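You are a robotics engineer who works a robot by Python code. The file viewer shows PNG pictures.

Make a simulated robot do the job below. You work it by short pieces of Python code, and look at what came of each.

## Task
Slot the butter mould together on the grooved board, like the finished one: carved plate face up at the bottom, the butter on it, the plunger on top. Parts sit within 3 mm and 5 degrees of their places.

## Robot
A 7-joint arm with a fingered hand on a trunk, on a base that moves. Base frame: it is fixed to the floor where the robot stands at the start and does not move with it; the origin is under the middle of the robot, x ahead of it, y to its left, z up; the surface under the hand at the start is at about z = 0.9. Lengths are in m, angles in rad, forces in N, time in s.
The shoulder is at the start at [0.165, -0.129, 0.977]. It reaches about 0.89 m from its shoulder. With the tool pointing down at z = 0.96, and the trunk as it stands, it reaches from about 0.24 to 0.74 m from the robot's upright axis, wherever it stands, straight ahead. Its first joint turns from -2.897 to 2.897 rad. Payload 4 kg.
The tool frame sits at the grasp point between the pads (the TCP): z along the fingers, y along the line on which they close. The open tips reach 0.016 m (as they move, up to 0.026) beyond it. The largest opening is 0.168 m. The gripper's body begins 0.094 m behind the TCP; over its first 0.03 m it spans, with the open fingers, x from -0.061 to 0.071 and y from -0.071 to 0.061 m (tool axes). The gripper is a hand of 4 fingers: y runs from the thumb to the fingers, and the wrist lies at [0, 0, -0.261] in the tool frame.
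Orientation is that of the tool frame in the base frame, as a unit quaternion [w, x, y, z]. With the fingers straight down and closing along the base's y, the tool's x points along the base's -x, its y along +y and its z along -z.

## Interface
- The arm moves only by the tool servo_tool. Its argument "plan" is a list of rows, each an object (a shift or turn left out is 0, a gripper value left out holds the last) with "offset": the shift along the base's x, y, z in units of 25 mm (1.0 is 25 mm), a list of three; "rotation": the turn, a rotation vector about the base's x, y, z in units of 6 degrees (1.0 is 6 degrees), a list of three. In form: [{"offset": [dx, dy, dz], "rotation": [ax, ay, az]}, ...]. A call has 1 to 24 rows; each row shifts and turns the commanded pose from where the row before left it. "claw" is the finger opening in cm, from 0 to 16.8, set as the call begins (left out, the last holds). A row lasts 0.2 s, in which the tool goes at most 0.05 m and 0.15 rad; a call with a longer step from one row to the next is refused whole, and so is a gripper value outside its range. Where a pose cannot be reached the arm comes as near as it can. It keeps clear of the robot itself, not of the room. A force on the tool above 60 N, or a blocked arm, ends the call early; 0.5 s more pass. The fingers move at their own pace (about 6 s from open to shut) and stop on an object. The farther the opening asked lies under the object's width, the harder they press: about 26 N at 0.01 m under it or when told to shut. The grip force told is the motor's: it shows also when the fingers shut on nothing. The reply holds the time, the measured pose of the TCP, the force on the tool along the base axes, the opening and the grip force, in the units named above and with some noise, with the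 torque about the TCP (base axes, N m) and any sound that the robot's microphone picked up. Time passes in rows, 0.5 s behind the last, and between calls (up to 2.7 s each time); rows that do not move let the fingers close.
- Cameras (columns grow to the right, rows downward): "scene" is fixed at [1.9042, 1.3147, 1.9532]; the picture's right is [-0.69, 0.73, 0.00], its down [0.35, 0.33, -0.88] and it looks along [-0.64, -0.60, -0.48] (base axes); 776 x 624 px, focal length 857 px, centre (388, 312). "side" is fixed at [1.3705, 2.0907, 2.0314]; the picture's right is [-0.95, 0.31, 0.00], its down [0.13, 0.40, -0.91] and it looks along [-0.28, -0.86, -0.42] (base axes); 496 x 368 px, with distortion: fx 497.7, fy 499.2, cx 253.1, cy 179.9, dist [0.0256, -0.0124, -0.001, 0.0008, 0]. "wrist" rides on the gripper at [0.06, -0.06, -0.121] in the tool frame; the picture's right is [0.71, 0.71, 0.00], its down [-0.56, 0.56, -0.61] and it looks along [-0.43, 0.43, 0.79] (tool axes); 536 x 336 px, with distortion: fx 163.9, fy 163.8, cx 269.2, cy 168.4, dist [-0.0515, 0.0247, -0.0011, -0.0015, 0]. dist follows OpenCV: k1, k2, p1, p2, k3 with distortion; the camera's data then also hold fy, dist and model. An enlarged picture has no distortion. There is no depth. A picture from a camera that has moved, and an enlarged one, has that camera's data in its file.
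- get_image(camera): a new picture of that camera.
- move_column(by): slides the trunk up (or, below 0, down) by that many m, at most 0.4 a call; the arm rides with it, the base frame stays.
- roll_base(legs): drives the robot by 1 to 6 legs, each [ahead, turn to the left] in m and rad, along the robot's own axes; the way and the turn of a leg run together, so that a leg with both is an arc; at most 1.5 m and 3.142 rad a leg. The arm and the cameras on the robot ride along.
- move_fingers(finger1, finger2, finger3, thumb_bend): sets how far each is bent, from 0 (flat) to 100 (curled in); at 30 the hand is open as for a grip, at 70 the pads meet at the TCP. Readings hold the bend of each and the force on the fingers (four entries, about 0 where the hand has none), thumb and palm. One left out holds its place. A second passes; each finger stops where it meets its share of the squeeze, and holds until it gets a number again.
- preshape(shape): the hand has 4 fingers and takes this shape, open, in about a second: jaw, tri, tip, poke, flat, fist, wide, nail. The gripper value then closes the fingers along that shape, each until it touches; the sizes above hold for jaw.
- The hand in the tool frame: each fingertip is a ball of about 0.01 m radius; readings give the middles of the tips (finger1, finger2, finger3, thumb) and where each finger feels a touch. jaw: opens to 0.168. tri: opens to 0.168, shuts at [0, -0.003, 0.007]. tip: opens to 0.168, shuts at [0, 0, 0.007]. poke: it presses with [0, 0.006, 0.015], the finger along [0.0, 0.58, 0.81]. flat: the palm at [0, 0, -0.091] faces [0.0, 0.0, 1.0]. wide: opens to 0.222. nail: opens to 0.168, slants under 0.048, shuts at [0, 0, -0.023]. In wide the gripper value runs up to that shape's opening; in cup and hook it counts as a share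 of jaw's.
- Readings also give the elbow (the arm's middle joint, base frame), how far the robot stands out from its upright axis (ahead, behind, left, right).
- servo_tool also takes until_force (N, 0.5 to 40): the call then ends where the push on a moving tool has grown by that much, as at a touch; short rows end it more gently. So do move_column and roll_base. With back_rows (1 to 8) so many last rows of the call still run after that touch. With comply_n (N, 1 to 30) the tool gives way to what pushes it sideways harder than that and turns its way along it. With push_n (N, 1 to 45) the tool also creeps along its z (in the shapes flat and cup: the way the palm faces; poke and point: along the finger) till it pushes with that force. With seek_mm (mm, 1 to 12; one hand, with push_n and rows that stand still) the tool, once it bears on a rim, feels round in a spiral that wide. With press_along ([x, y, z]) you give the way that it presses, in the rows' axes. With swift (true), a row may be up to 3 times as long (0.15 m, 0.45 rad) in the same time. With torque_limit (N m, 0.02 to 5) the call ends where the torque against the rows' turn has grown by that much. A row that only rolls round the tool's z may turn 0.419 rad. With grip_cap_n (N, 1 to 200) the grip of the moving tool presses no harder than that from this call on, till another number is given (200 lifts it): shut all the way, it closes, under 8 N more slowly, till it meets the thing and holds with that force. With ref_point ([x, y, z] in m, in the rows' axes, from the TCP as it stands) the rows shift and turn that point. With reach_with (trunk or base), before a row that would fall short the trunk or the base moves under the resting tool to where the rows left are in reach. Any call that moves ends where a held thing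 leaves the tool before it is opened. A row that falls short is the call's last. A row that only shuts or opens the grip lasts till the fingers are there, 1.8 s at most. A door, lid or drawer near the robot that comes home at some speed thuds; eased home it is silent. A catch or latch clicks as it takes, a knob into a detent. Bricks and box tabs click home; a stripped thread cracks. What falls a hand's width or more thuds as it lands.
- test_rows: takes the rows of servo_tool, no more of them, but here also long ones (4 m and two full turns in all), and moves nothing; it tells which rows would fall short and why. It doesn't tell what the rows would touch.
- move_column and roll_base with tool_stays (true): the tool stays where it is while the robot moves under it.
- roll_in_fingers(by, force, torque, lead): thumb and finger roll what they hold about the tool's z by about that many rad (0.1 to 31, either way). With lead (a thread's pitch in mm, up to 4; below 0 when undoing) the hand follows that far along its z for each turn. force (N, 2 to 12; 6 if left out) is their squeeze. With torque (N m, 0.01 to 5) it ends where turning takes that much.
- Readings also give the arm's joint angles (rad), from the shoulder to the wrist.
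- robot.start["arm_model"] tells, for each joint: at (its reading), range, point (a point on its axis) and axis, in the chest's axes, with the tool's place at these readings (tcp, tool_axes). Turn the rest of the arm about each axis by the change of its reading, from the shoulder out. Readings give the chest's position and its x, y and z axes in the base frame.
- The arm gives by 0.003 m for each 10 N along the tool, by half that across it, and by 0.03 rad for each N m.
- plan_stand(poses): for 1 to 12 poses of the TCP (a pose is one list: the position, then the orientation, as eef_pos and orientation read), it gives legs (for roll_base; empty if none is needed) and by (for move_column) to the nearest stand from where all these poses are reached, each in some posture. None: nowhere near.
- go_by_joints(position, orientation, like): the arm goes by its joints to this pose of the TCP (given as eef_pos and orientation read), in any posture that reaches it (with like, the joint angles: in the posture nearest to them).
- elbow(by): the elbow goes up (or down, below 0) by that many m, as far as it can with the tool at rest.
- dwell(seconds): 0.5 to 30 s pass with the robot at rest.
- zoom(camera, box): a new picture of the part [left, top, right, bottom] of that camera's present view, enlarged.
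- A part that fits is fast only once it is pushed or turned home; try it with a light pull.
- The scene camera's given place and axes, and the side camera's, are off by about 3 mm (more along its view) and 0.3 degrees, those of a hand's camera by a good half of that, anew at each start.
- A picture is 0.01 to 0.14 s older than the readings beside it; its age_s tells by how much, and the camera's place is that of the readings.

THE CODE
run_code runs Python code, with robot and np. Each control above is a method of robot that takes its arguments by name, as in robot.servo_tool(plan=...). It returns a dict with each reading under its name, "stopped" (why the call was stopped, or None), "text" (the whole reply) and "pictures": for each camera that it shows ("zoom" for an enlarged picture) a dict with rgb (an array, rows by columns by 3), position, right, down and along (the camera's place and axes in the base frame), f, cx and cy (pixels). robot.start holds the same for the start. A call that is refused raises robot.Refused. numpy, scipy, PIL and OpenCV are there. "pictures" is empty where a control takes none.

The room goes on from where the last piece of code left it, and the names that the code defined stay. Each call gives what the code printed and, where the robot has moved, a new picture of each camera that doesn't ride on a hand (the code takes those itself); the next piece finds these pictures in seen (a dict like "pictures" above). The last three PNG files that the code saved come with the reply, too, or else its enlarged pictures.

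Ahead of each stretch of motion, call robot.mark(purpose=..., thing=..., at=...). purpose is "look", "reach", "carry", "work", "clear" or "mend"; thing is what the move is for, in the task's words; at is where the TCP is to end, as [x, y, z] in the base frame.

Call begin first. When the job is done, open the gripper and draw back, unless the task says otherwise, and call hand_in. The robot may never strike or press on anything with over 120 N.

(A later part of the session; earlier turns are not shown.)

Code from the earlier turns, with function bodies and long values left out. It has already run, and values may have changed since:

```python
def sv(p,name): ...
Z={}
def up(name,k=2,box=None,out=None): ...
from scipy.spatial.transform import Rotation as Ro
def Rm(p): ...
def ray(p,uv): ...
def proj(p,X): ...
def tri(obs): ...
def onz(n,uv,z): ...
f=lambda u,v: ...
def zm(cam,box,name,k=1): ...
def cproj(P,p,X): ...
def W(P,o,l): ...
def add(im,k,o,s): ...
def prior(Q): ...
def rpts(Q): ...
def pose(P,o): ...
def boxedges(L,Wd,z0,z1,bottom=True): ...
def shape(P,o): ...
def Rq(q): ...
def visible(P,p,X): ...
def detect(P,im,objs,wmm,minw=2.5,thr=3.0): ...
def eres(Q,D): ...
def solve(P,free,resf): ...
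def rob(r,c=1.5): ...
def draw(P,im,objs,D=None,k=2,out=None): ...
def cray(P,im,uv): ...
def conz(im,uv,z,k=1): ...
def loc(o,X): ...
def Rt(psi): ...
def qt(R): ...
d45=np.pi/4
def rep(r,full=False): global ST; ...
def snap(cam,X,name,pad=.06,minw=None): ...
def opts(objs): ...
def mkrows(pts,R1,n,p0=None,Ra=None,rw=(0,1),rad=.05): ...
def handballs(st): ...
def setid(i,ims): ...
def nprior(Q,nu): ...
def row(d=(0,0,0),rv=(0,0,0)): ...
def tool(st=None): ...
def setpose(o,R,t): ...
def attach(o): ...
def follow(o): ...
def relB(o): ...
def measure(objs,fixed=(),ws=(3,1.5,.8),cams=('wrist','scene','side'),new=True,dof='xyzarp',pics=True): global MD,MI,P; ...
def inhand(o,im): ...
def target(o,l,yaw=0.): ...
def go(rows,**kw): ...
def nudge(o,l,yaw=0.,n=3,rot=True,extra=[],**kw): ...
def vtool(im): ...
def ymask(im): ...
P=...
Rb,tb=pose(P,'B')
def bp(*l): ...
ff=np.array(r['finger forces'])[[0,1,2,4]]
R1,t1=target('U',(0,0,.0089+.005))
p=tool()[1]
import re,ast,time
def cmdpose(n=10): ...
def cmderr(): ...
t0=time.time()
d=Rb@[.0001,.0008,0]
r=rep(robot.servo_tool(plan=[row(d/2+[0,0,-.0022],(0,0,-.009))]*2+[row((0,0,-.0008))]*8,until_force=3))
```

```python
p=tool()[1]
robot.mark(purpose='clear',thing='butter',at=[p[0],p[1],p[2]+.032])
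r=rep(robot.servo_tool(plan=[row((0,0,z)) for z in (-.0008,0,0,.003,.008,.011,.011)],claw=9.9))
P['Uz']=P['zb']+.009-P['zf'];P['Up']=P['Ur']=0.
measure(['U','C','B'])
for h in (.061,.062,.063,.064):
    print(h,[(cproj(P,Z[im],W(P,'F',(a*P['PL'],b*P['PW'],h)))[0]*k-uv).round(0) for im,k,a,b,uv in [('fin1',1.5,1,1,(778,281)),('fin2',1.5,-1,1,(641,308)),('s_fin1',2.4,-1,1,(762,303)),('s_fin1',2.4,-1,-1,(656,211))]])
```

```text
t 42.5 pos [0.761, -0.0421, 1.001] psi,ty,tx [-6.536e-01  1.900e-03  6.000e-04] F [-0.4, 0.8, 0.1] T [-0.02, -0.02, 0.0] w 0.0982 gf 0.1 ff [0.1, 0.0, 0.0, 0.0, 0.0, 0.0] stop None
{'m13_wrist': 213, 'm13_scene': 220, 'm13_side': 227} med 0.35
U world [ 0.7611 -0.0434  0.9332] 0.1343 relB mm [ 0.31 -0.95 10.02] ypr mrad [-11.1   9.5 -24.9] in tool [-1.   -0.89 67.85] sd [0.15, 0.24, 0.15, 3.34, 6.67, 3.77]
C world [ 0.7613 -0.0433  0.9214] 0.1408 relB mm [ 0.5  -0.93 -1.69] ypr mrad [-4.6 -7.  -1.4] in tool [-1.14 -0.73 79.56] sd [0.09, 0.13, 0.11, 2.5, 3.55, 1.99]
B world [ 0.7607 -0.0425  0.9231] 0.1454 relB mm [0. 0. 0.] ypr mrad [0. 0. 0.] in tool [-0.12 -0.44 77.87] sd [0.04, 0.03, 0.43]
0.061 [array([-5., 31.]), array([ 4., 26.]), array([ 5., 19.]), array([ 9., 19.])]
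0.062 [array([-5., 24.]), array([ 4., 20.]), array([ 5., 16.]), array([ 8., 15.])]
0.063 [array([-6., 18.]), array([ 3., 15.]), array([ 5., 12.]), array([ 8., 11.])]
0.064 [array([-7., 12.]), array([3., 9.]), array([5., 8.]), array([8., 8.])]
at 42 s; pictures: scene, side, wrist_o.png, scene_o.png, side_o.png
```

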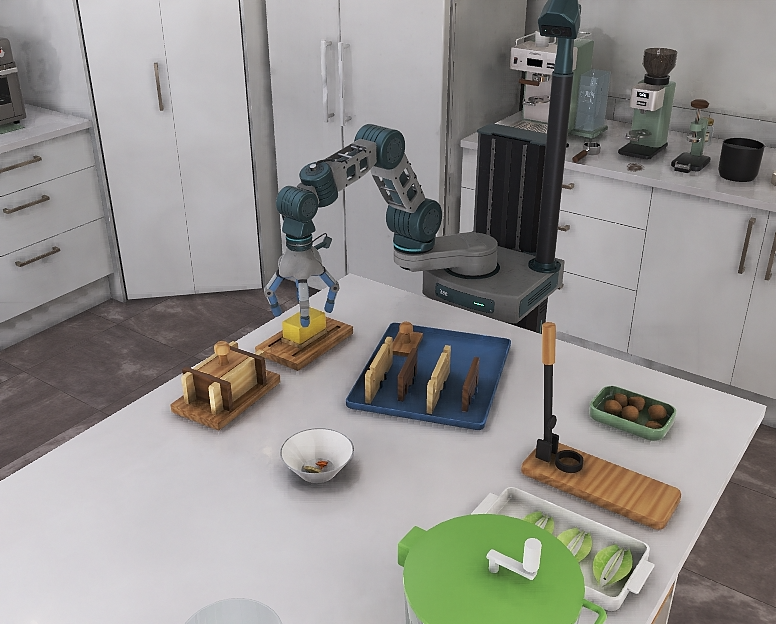

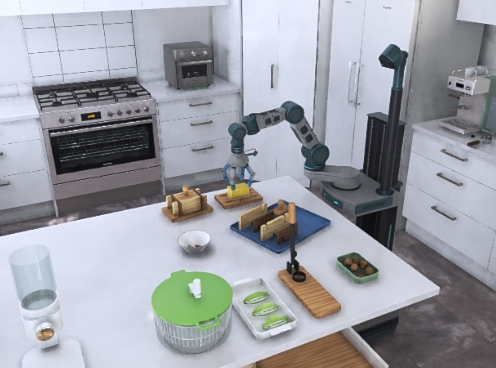

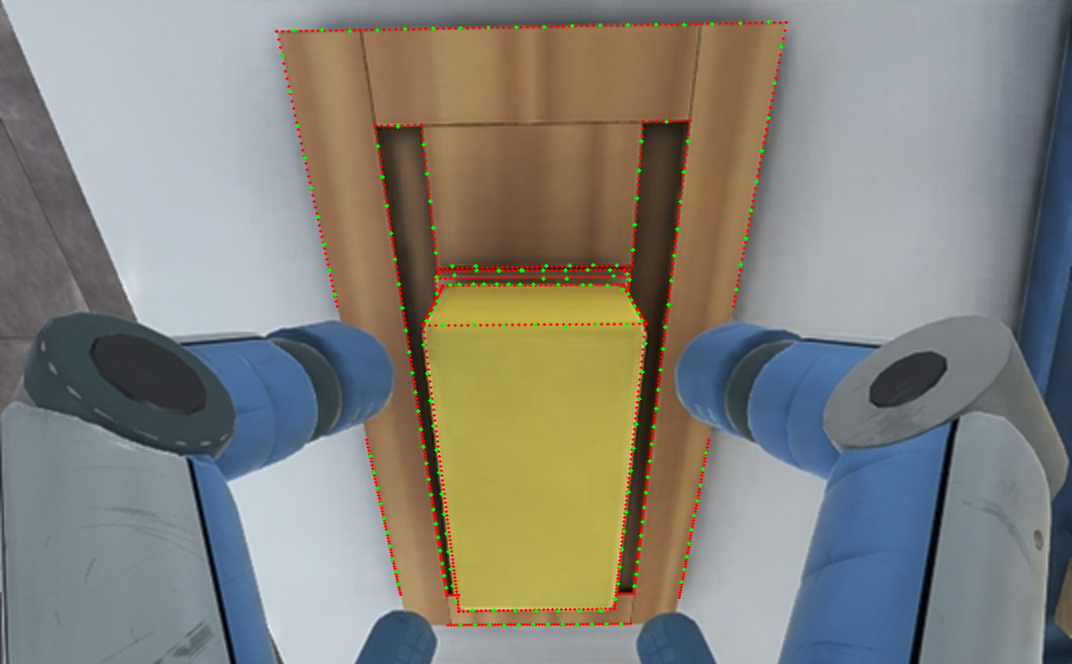

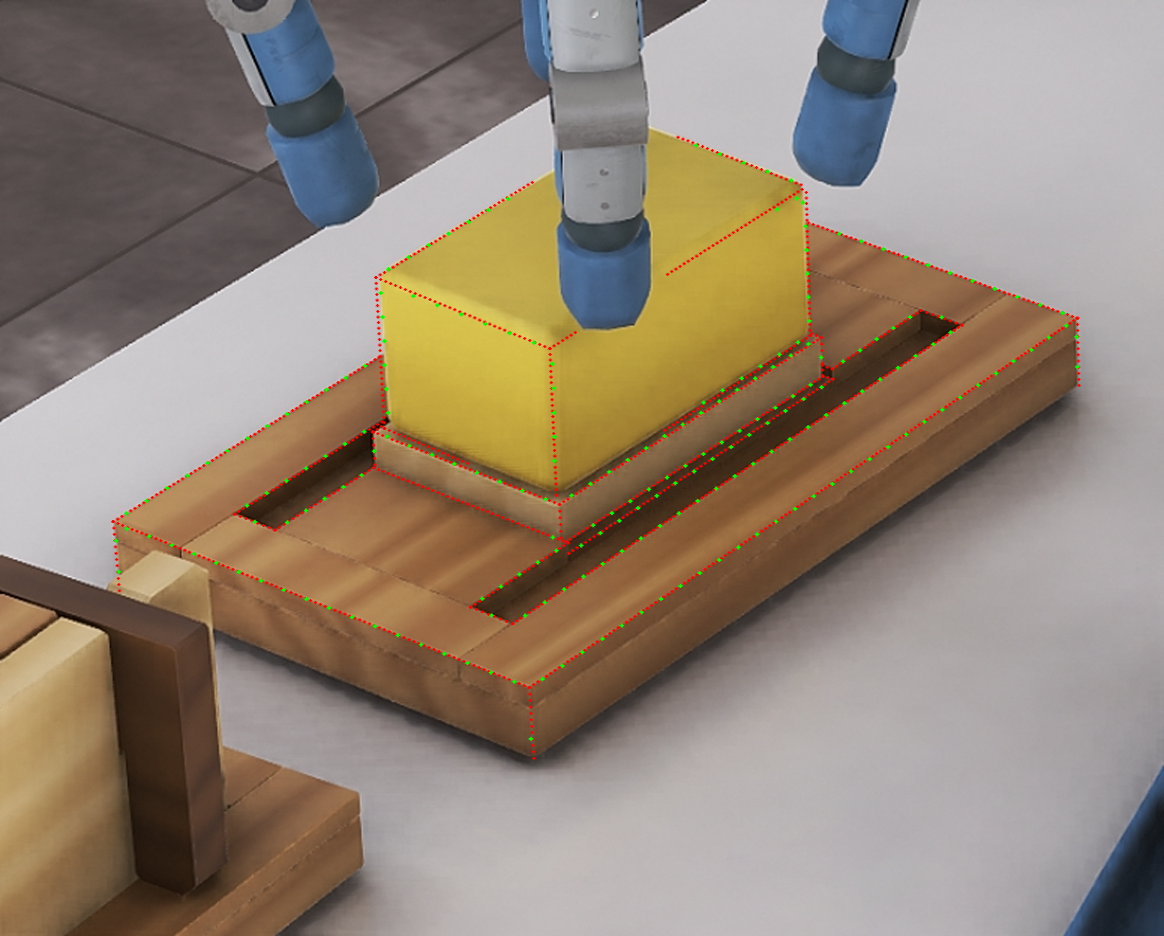

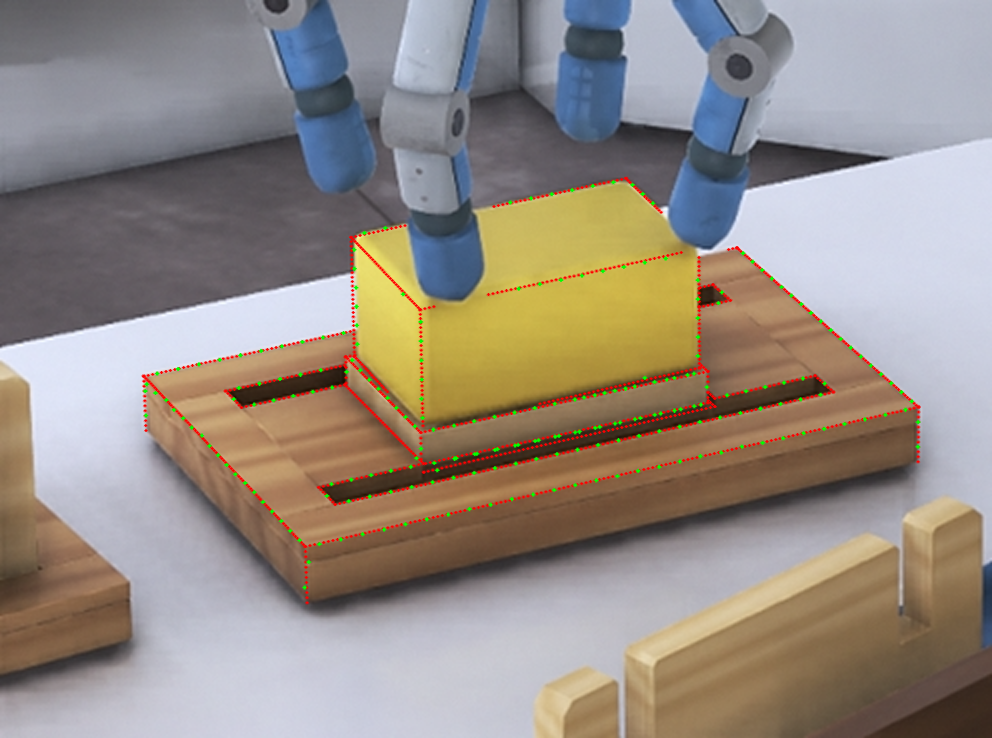

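```python
P['Up']=P['Ur']=P['Cp']=P['Cr']=0.;P['Cz']=P['zb']-.0021-P['zf'];P['UH']=.043
def plan(pts,R1,n,**kw):
    R,t=cmdpose();return mkrows(pts,R1,n,p0=t,Ra=R,**kw)
p=tool()[1];t1=np.array([P['L1x']+.0005,P['L1y']+.0008,P['zf']+P['SH']+.004]);R1=Rt(P['L1a']+d45)
robot.mark(purpose='reach',thing='long side of the butter mould',at=list(t1))
r=go(plan([[p[0],p[1],1.035],[t1[0],t1[1],1.035],t1],R1,19,rw=(0,.85),rad=[.03,.025]),claw=4.4)
print(t1,P['L1a']+d45,r['joint angles'],r['fingertips']);cmderr()
measure(['L1'],dof='xya')
```

```text
max step 0.023 m 0.134 rad
t 46.6 pos [0.7644, 0.2075, 0.9818] psi,ty,tx [ 1.2554e+00 -3.0000e-04 -7.2000e-03] F [0.9, -0.4, -0.4] T [0.0, 0.01, 0.02] w 0.0447 gf 0.1 ff [0.0, 0.0, 0.0, 0.1, 0.0, 0.0] stop None
[0.76405895 0.20729174 0.98122066] 1.25777614831473 [0.461, -0.871, 0.658, 1.176, 0.028, 1.311, -2.309] [[0.0319, -0.0006, 0.0075], [0.0005, 0.0326, 0.0064], [-0.0307, 0.0006, 0.0069], [0.0006, -0.0305, 0.0055]]
meas-cmd mm [0.5 0.1 0.7] mrad [ 5.8  8.8 -2.7]
{'m14_wrist': 15, 'm14_scene': 64, 'm14_side': 58} med 0.23
L1 world [0.7636 0.2065 0.9061] 0.472 relB mm [ 38.94 245.97 -17.06] ypr mrad [326.5   0.    0. ] in tool [ 0.66  0.68 75.74] sd [0.05, 0.05, 0.54]
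at 47 s; pictures: scene, side, wrist_o.png, scene_o.png, side_o.png
```

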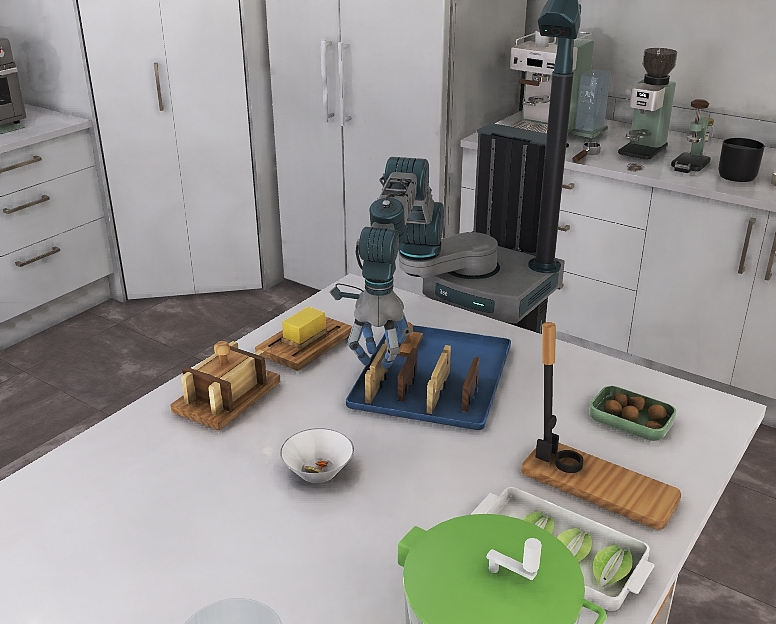

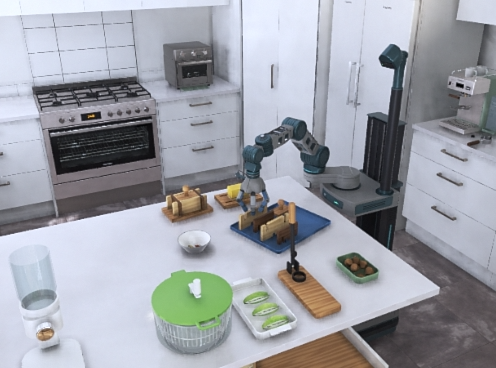

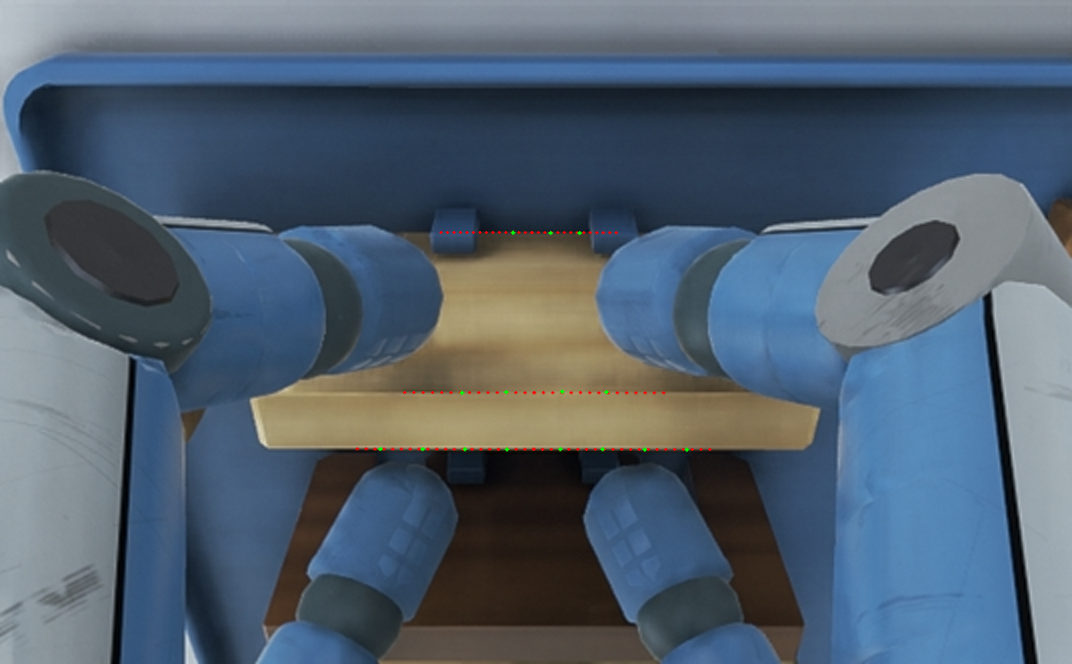

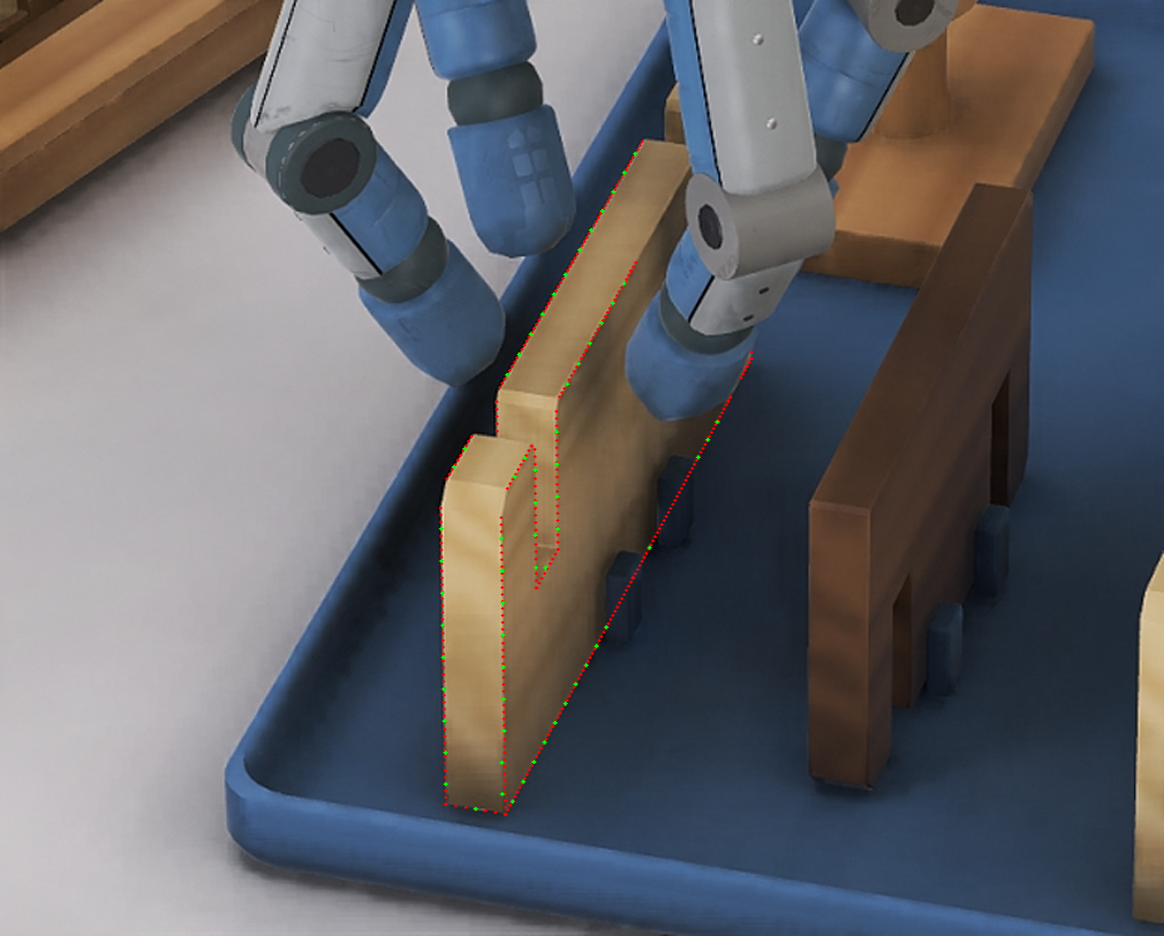

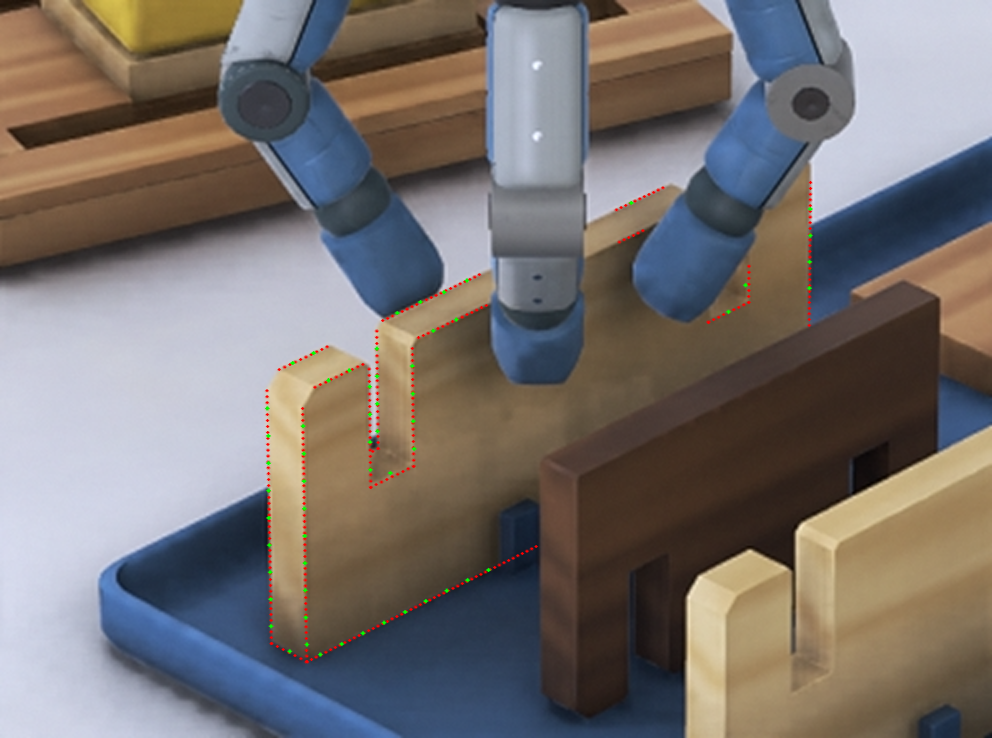

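```python
r=rep(robot.servo_tool(plan=[row((-.0008,-.0004,-.0009))]+[row()]*5,claw=0.8,grip_cap_n=16),True)
measure(['L1']);attach('L1')
```

```text
t 47.9 pos [0.7633, 0.206, 0.9805] psi,ty,tx [ 1.2554e+00 -3.0000e-04 -7.2000e-03] F [-0.5, 0.1, 0.1] T [0.01, -0.01, 0.01] w 0.0229 gf 15.9 ff [13.1, 12.7, 13.7, 0.0, 13.5, 0.0] stop None
time_s: 47.9
eef_pos: [0.7633, 0.206, 0.9805]
orientation: [-0.002, -0.587, 0.809, -0.003]
force: [-0.5, 0.1, 0.1]
mean force: [0.09, -0.1, 0.37]
torque: [0.01, -0.01, 0.01]
grip_width: 0.0229
grasp_force: 15.9
shape: jaw
bend: [66.0, 66.0, 67.0, 65.0]
finger forces: [13.1, 12.7, 13.7, 0.0, 13.5, 0.0]
fingertips: [[0.0178, -0.0004, 0.0052], [-0.0003, 0.0179, 0.0066], [-0.018, -0.0005, 0.0053], [0.0002, -0.0173, 0.005]]
touch: [[0.0134, 0.0048, 0.0054], [0.0043, 0.0127, 0.0042], [-0.013, -0.0048, 0.0044], [-0.0046, -0.0131, 0.0049]]
joint angles: [0.464, -0.876, 0.656, 1.183, 0.028, 1.304, -2.307]
elbow: [0.5191, 0.0646, 1.2793]
joints allow a turn about the tool's z of: [5.411, -0.698]
trunk travel left (down, up): [-0.58, 0.01]
robot x, y, heading: [0.1382, 0.009, 0.136]
stands out: [0.712, 0.259, 0.267, 0.267]
chest position: [0.1403, 0.0101, 1.0966]
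chest axes: [[0.9908, 0.1354, -0.0001], [-0.1354, 0.9908, -0.0001], [0.0001, 0.0001, 1.0]]
{'m15_wrist': 17, 'm15_scene': 58, 'm15_side': 64} med 0.28
L1 world [0.7641 0.2056 0.9074] 0.4677 relB mm [ 39.29 244.94 -15.72] ypr mrad [322.3  -4.6 -16.7] in tool [-0.33 -0.67 73.09] sd [0.08, 0.08, 0.1, 0.54, 0.93, 1.34]
at 48 s; pictures: scene, side, wrist_o.png, scene_o.png, side_o.png
```

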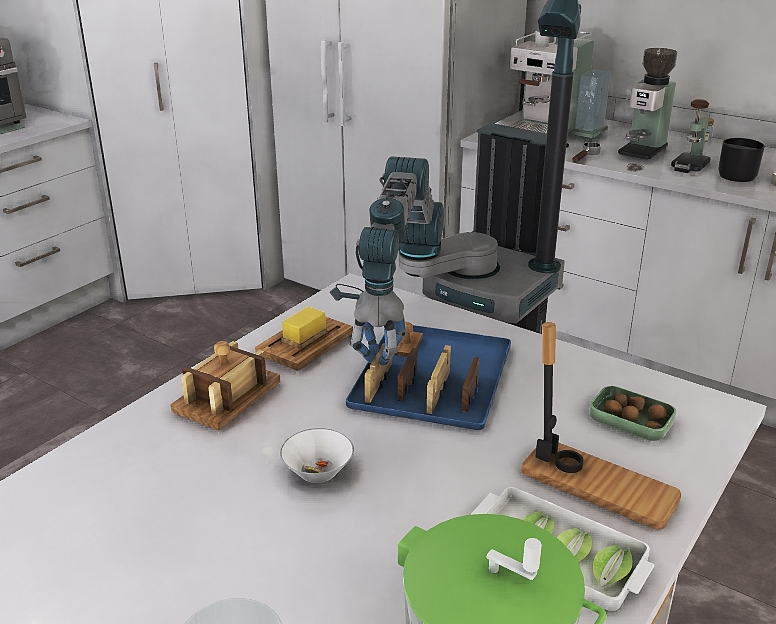

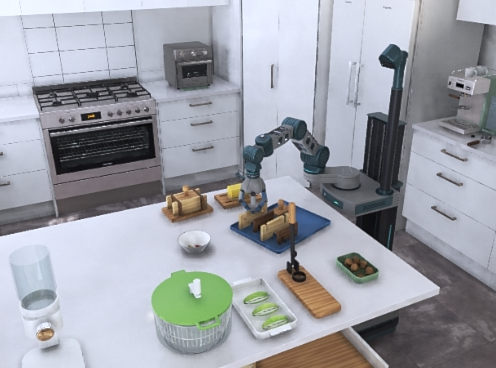

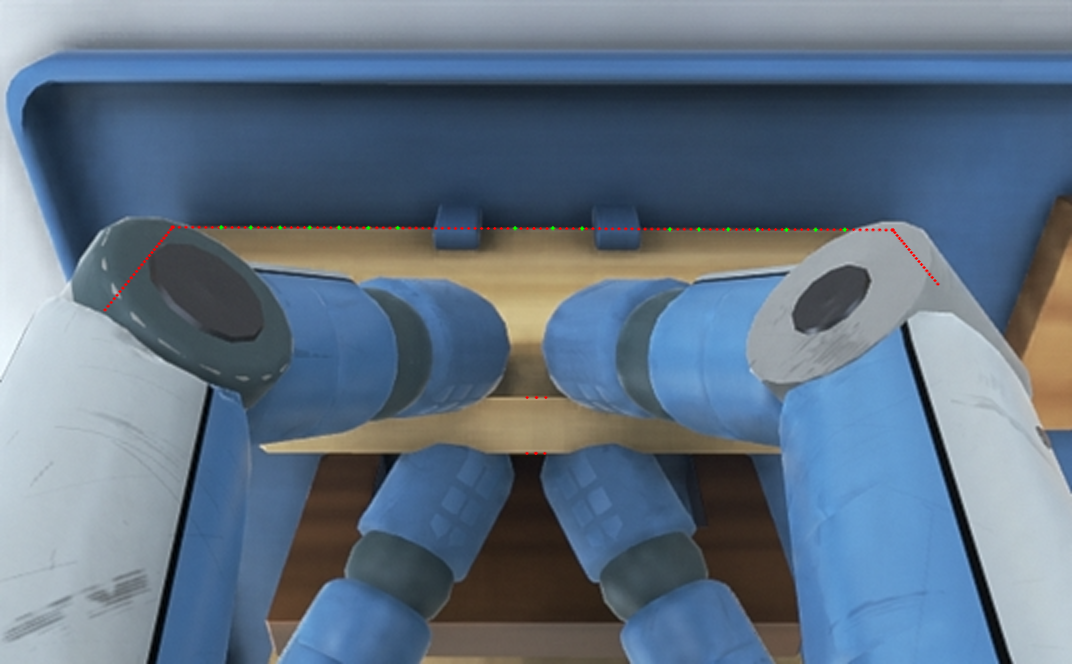

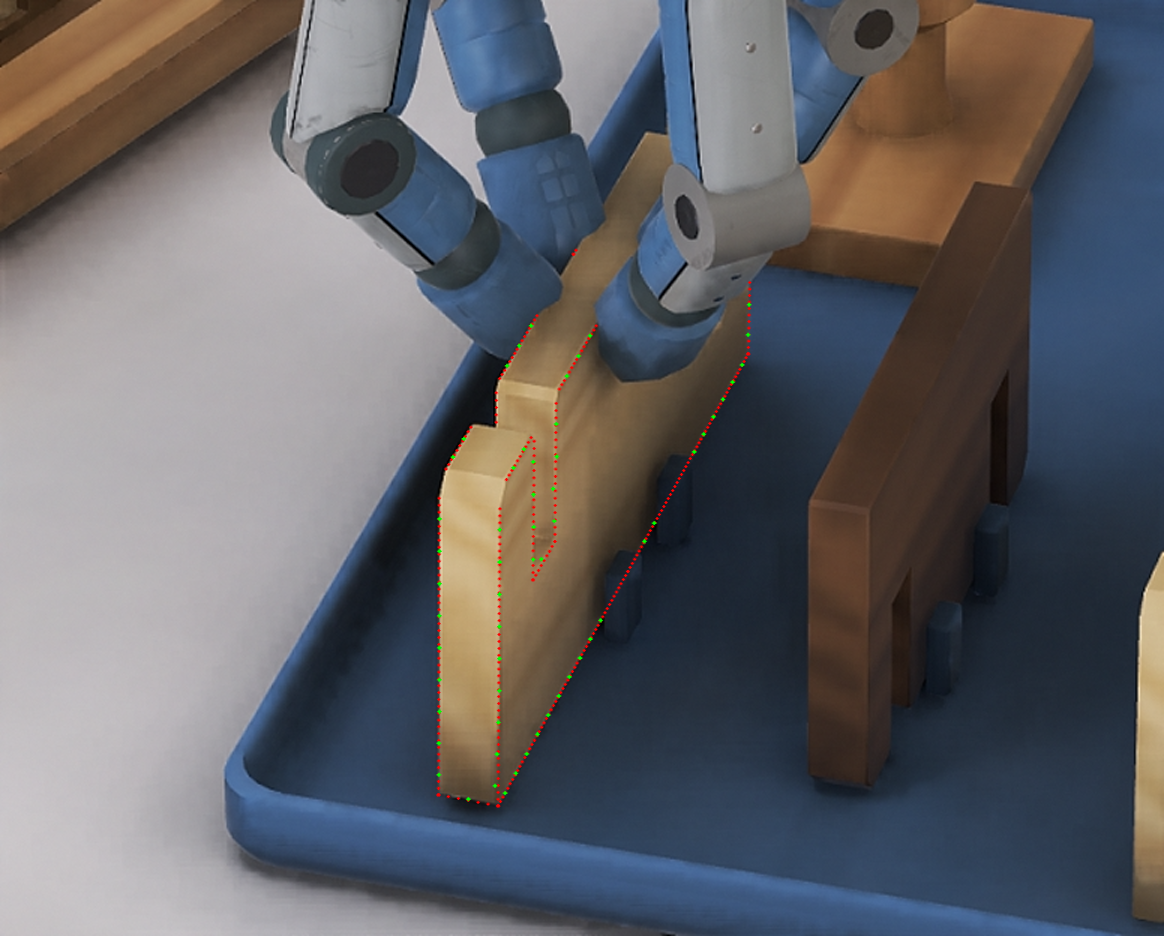

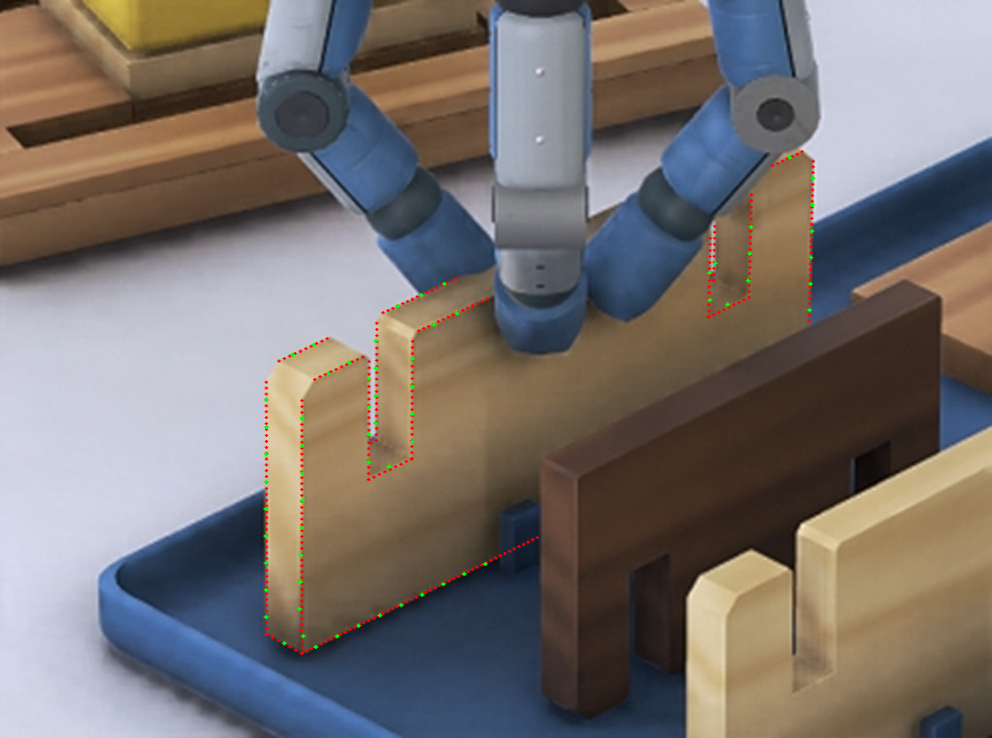

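```python
GC=(P['Gi']+P['Go'])/2;Rb,tb=pose(P,'B')
R1,t1=target('L1',(0,-GC-.003,.011));p=tool()[1];t1[1]-=.001;print(t1)
robot.mark(purpose='carry',thing='long side of the butter mould',at=list(target('L1',(0,-GC,-.006))[1]))
r=go(plan([[p[0],p[1],1.072],[t1[0]+.001,t1[1]-.012,1.072],t1],R1,21,rw=(.15,.7),rad=[.05,.025]))
follow('L1');cmderr();measure(['L1'],['B'],ws=(4,2,.8))
```

```text
[ 0.76638962 -0.08351857  1.00721884]
max step 0.029 m 0.039 rad
t 52.6 pos [0.7683, -0.0841, 1.0058] psi,ty,tx [0.935  0.026  0.0249] F [0.5, -0.3, -0.9] T [-0.02, -0.01, -0.02] w 0.0237 gf 16.0 ff [14.2, 13.3, 13.6, 0.0, 12.7, 0.0] stop None
meas-cmd mm [ 1.7 -0.1 -0.9] mrad [-2.2 -5.9 -0.2]
{'m16_wrist': 86, 'm16_scene': 203, 'm16_side': 214} med 0.45
L1 world [ 0.7658 -0.0821  0.9338] 0.1438 relB mm [ -0.66 -39.97  10.7 ] ypr mrad [-1.6 18.3 14.7] in tool [ 0.2   0.6  72.03] sd [0.06, 0.07, 0.08, 0.52, 1.82, 0.95]
at 53 s; pictures: scene, side, wrist_o.png, scene_o.png, side_o.png
```

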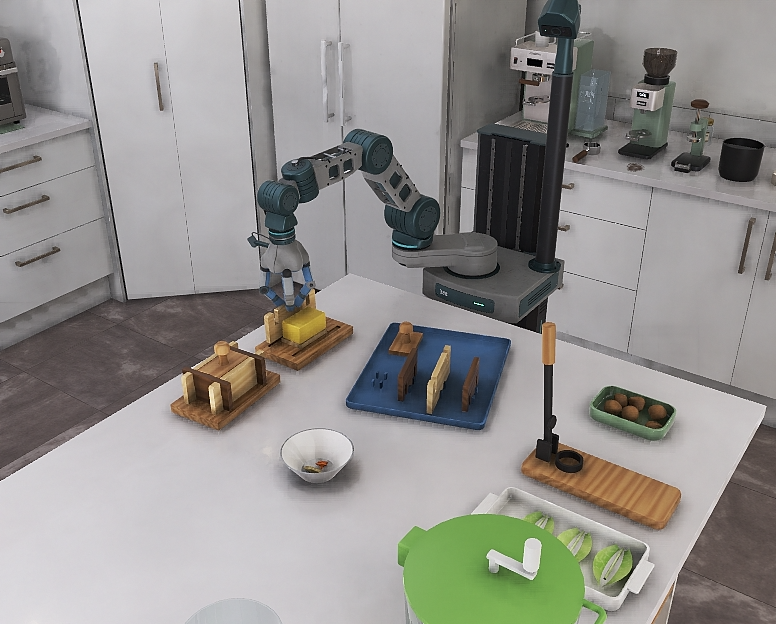

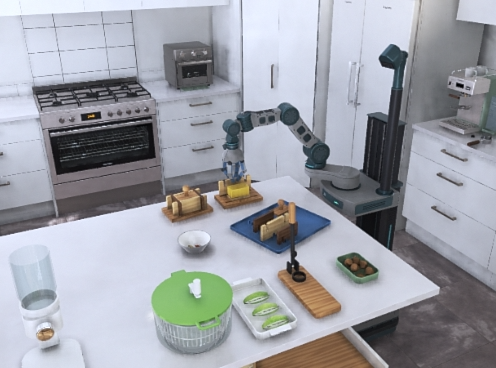

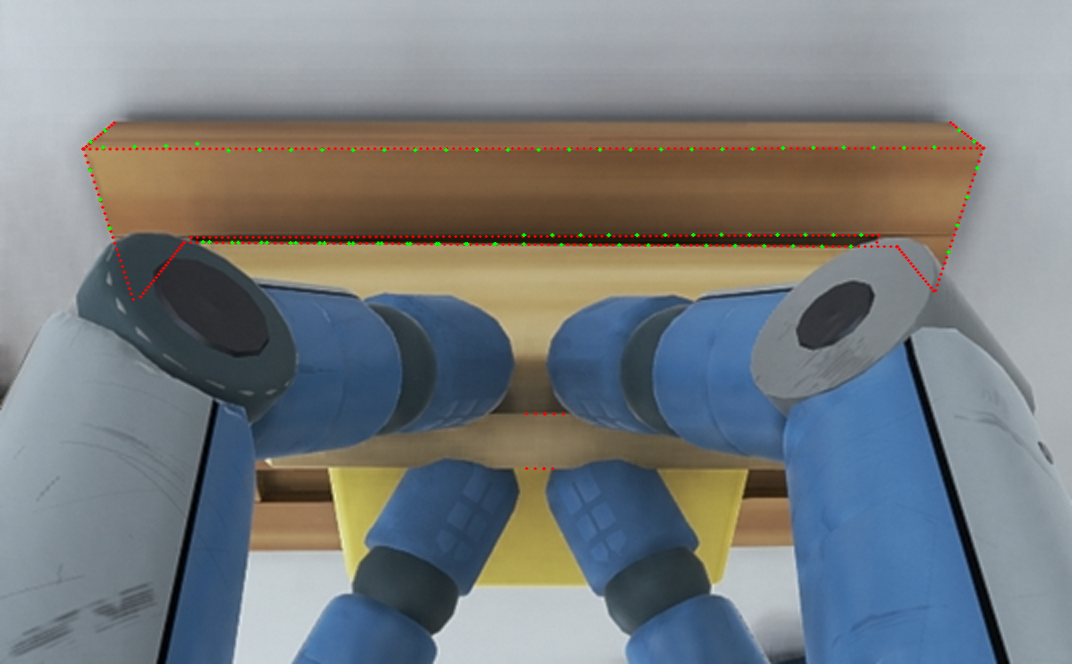

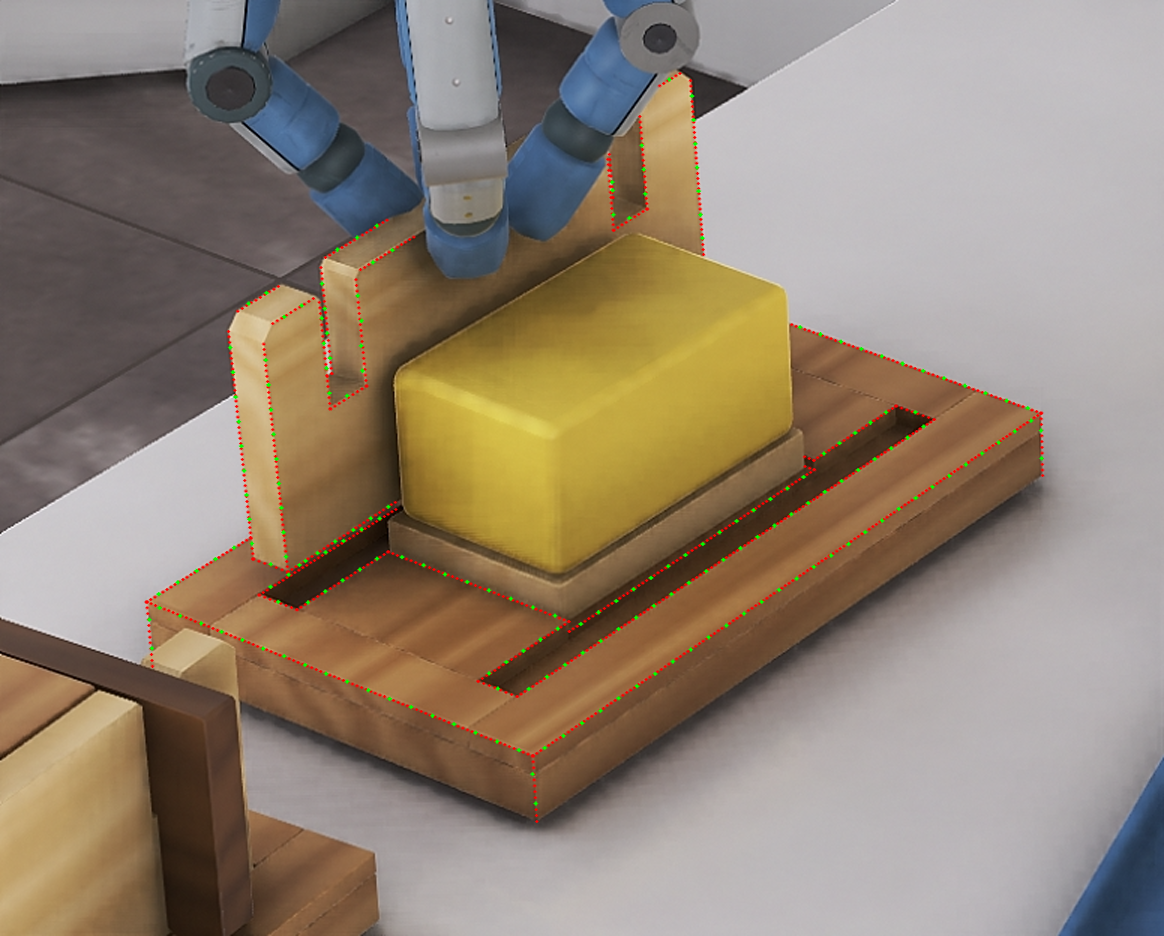

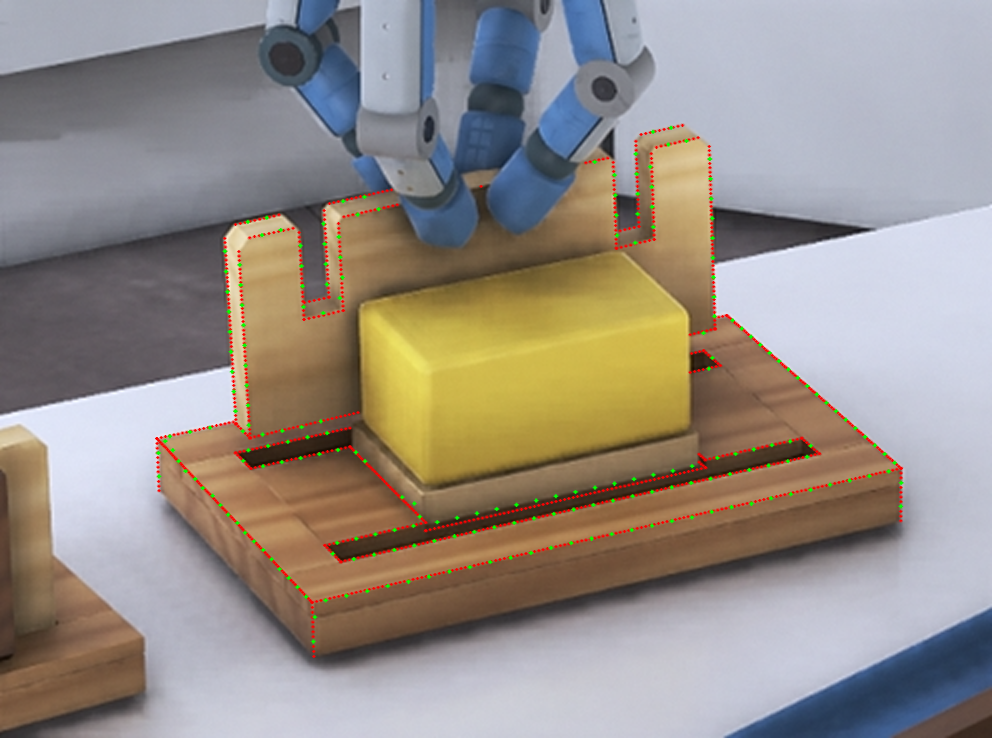

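```python
def plan(pts,R1,n,**kw):
    R,t=cmdpose();return mkrows(pts,R1,n,p0=t,**kw)
r=nudge('L1',(0,-GC-.0003,.0018),n=4,until_force=3)
measure(['L1'],['B'],pics=False)
snap('scene',bp((.03,-.056,0),(.1,-.02,0),(.1,-.056,.03),(.03,-.02,.03)),'c2',0);draw(P,'c2',['B','L1'],k=1.2)
```

```text
nudge mm [-1.2   3.65 -8.85] mrad [-11.9 -20.2   1.7]
t 53.9 pos [0.7661, -0.0807, 0.9977] psi,ty,tx [0.938  0.0072 0.0143] F [-0.3, -0.3, -1.0] T [0.0, 0.01, 0.0] w 0.0234 gf 16.4 ff [14.1, 13.1, 12.8, 0.0, 12.0, 0.0] stop None
{'m17_wrist': 88, 'm17_scene': 186, 'm17_side': 209} med 0.5
L1 world [ 0.765  -0.0798  0.9251] 0.1461 relB mm [ -1.11 -37.51   1.97] ypr mrad [ 0.7 -0.4  3.4] in tool [ 0.4   0.4  72.62] sd [0.06, 0.07, 0.08, 0.54, 1.86, 0.97]
at 54 s; pictures: scene, side, c2_o.png
```

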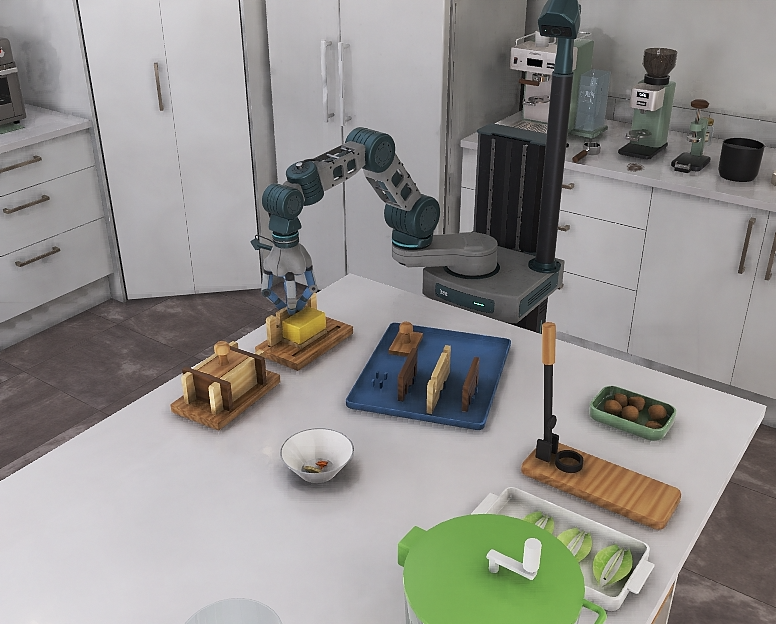

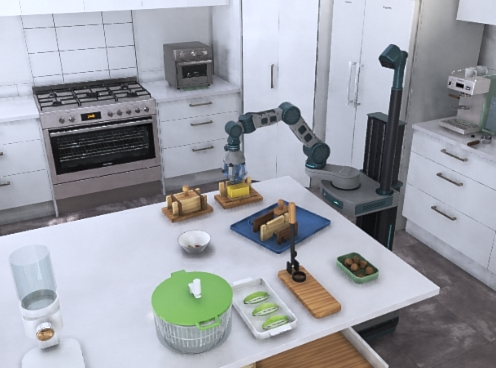

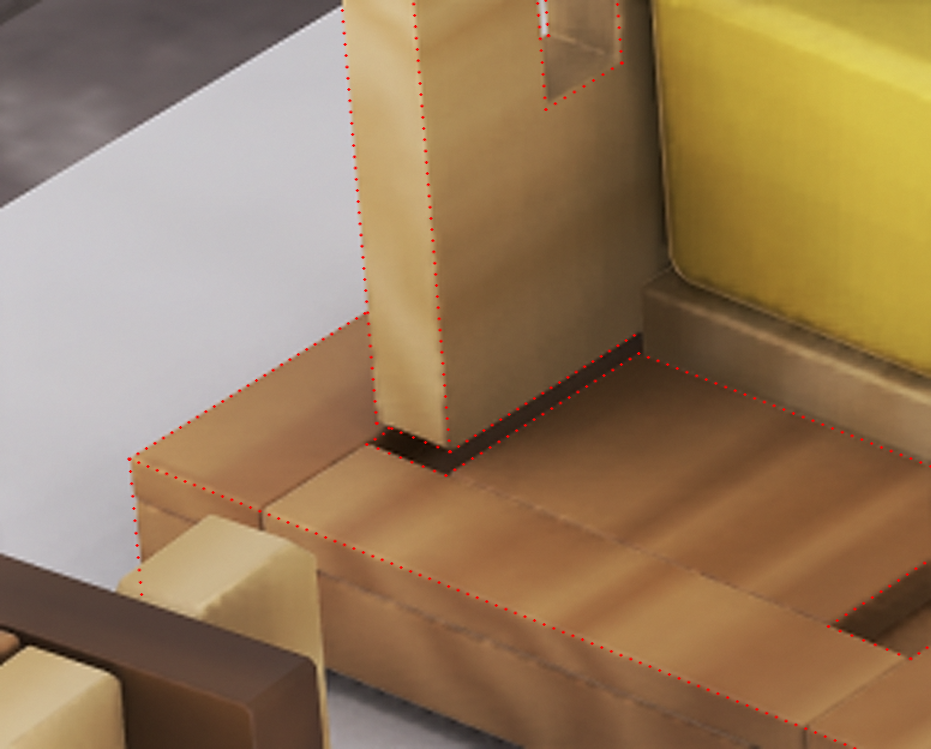

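```python
r=nudge('L1',(0,-GC-.0001,.0012),n=2,rot=False,extra=[row((0,0,-.0008))]*10,until_force=3);print(r['touch'])
measure(['L1'],['B'],pics=False)
snap('scene',bp((-.03,-.056,0),(.1,-.02,0),(.1,-.056,.07),(-.03,-.02,.07)),'c2',0);draw(P,'c2',['B','L1'],k=1.2)
```

```text
nudge mm [ 1.03  0.62 -0.77] mrad [-0. -0. -0.]
t 56.2 pos [0.7657, -0.0794, 0.9939] psi,ty,tx [0.938  0.0072 0.0143] F [-0.8, 0.3, 0.2] T [0.0, -0.01, -0.01] w 0.0234 gf 16.1 ff [14.4, 14.2, 13.8, 0.0, 12.2, 0.1] stop stopped in row 9: the force on the tool changed by as much as was asked; the commanded pose now lies on the row's line, as far along as the tool got
[[0.0121, 0.0053, 0.0053], [0.0045, 0.0129, 0.006], [-0.0134, -0.0048, 0.0059], [-0.0049, -0.0139, 0.0041]]
{'m18_wrist': 86, 'm18_scene': 174, 'm18_side': 193} med 0.61
L1 world [ 0.7663 -0.0774  0.9211] 0.1453 relB mm [  0.51 -35.34  -2.05] ypr mrad [-0.1  1.5 21.6] in tool [-1.47 -0.33 72.84] sd [0.08, 0.1, 0.11, 0.66, 2.57, 1.17]
at 56 s; pictures: scene, side, c2_o.png
```

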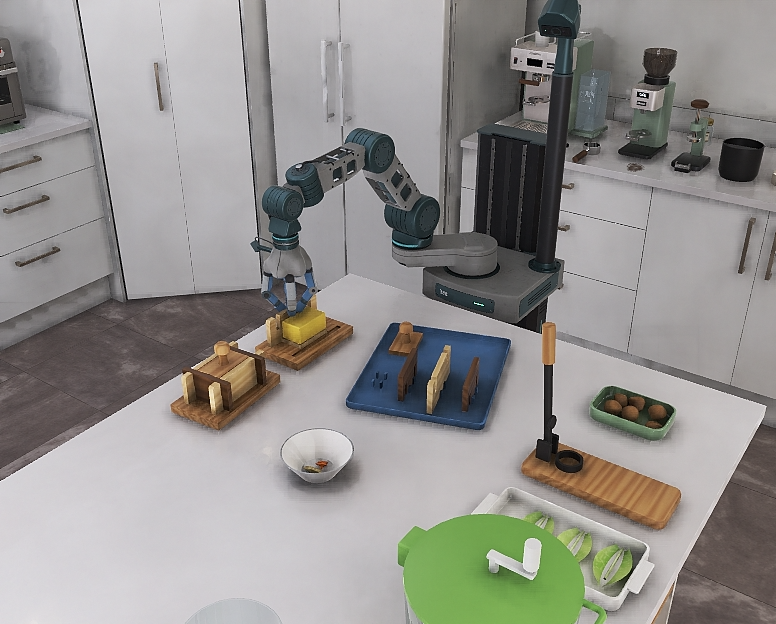

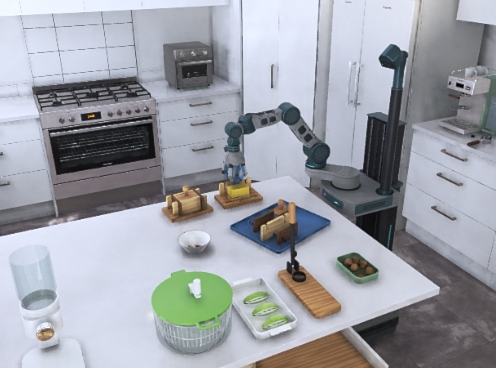

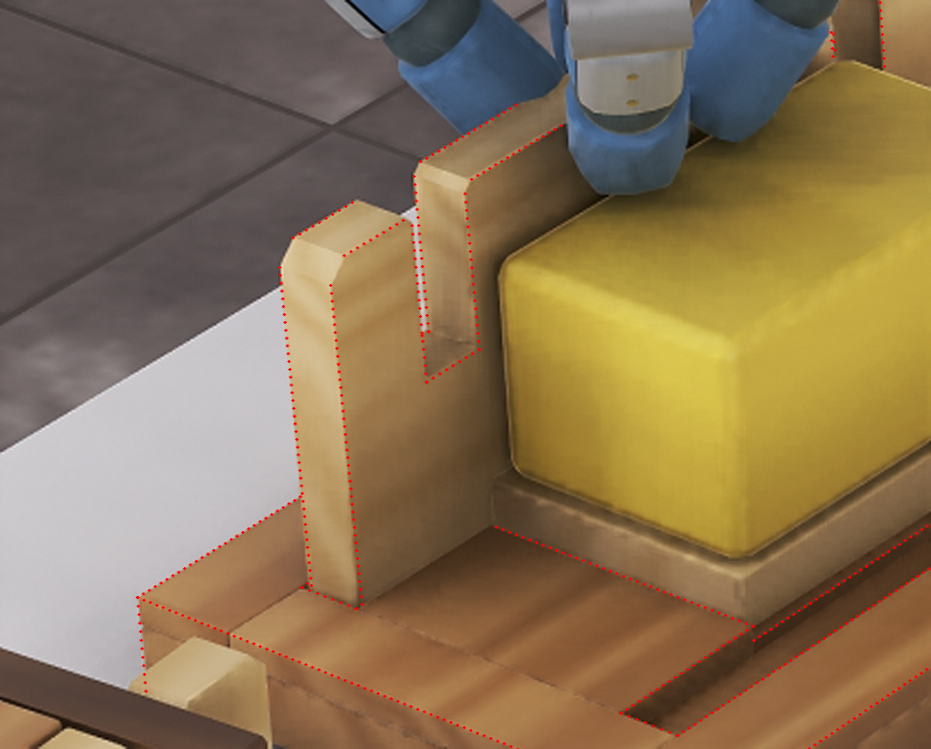

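```python
measure(['L1','B'],cams=('scene','side'),ws=(2,1,.6))
snap('wrist',bp((-.1,-.056,0),(.1,-.03,0),(.1,-.056,0),(-.1,-.03,0)),'wn',0);up('wn',2)
```

```text
{'m19_scene': 179, 'm19_side': 199} med 0.34
L1 world [ 0.7661 -0.0786  0.9209] 0.1459 relB mm [-2.000e-02 -3.668e+01 -2.210e+00] ypr mrad [0.3 2.2 7.3] in tool [-0.35 -0.88 72.98] sd [0.08, 0.18, 0.11, 0.64, 2.78, 1.17]
B world [ 0.7608 -0.0423  0.9231] 0.1456 relB mm [0. 0. 0.] ypr mrad [0. 0. 0.] in tool [-26.49  24.88  71.33] sd [0.04, 0.03, 0.47]
at 56 s; pictures: scene_o.png, side_o.png, wn.png
```

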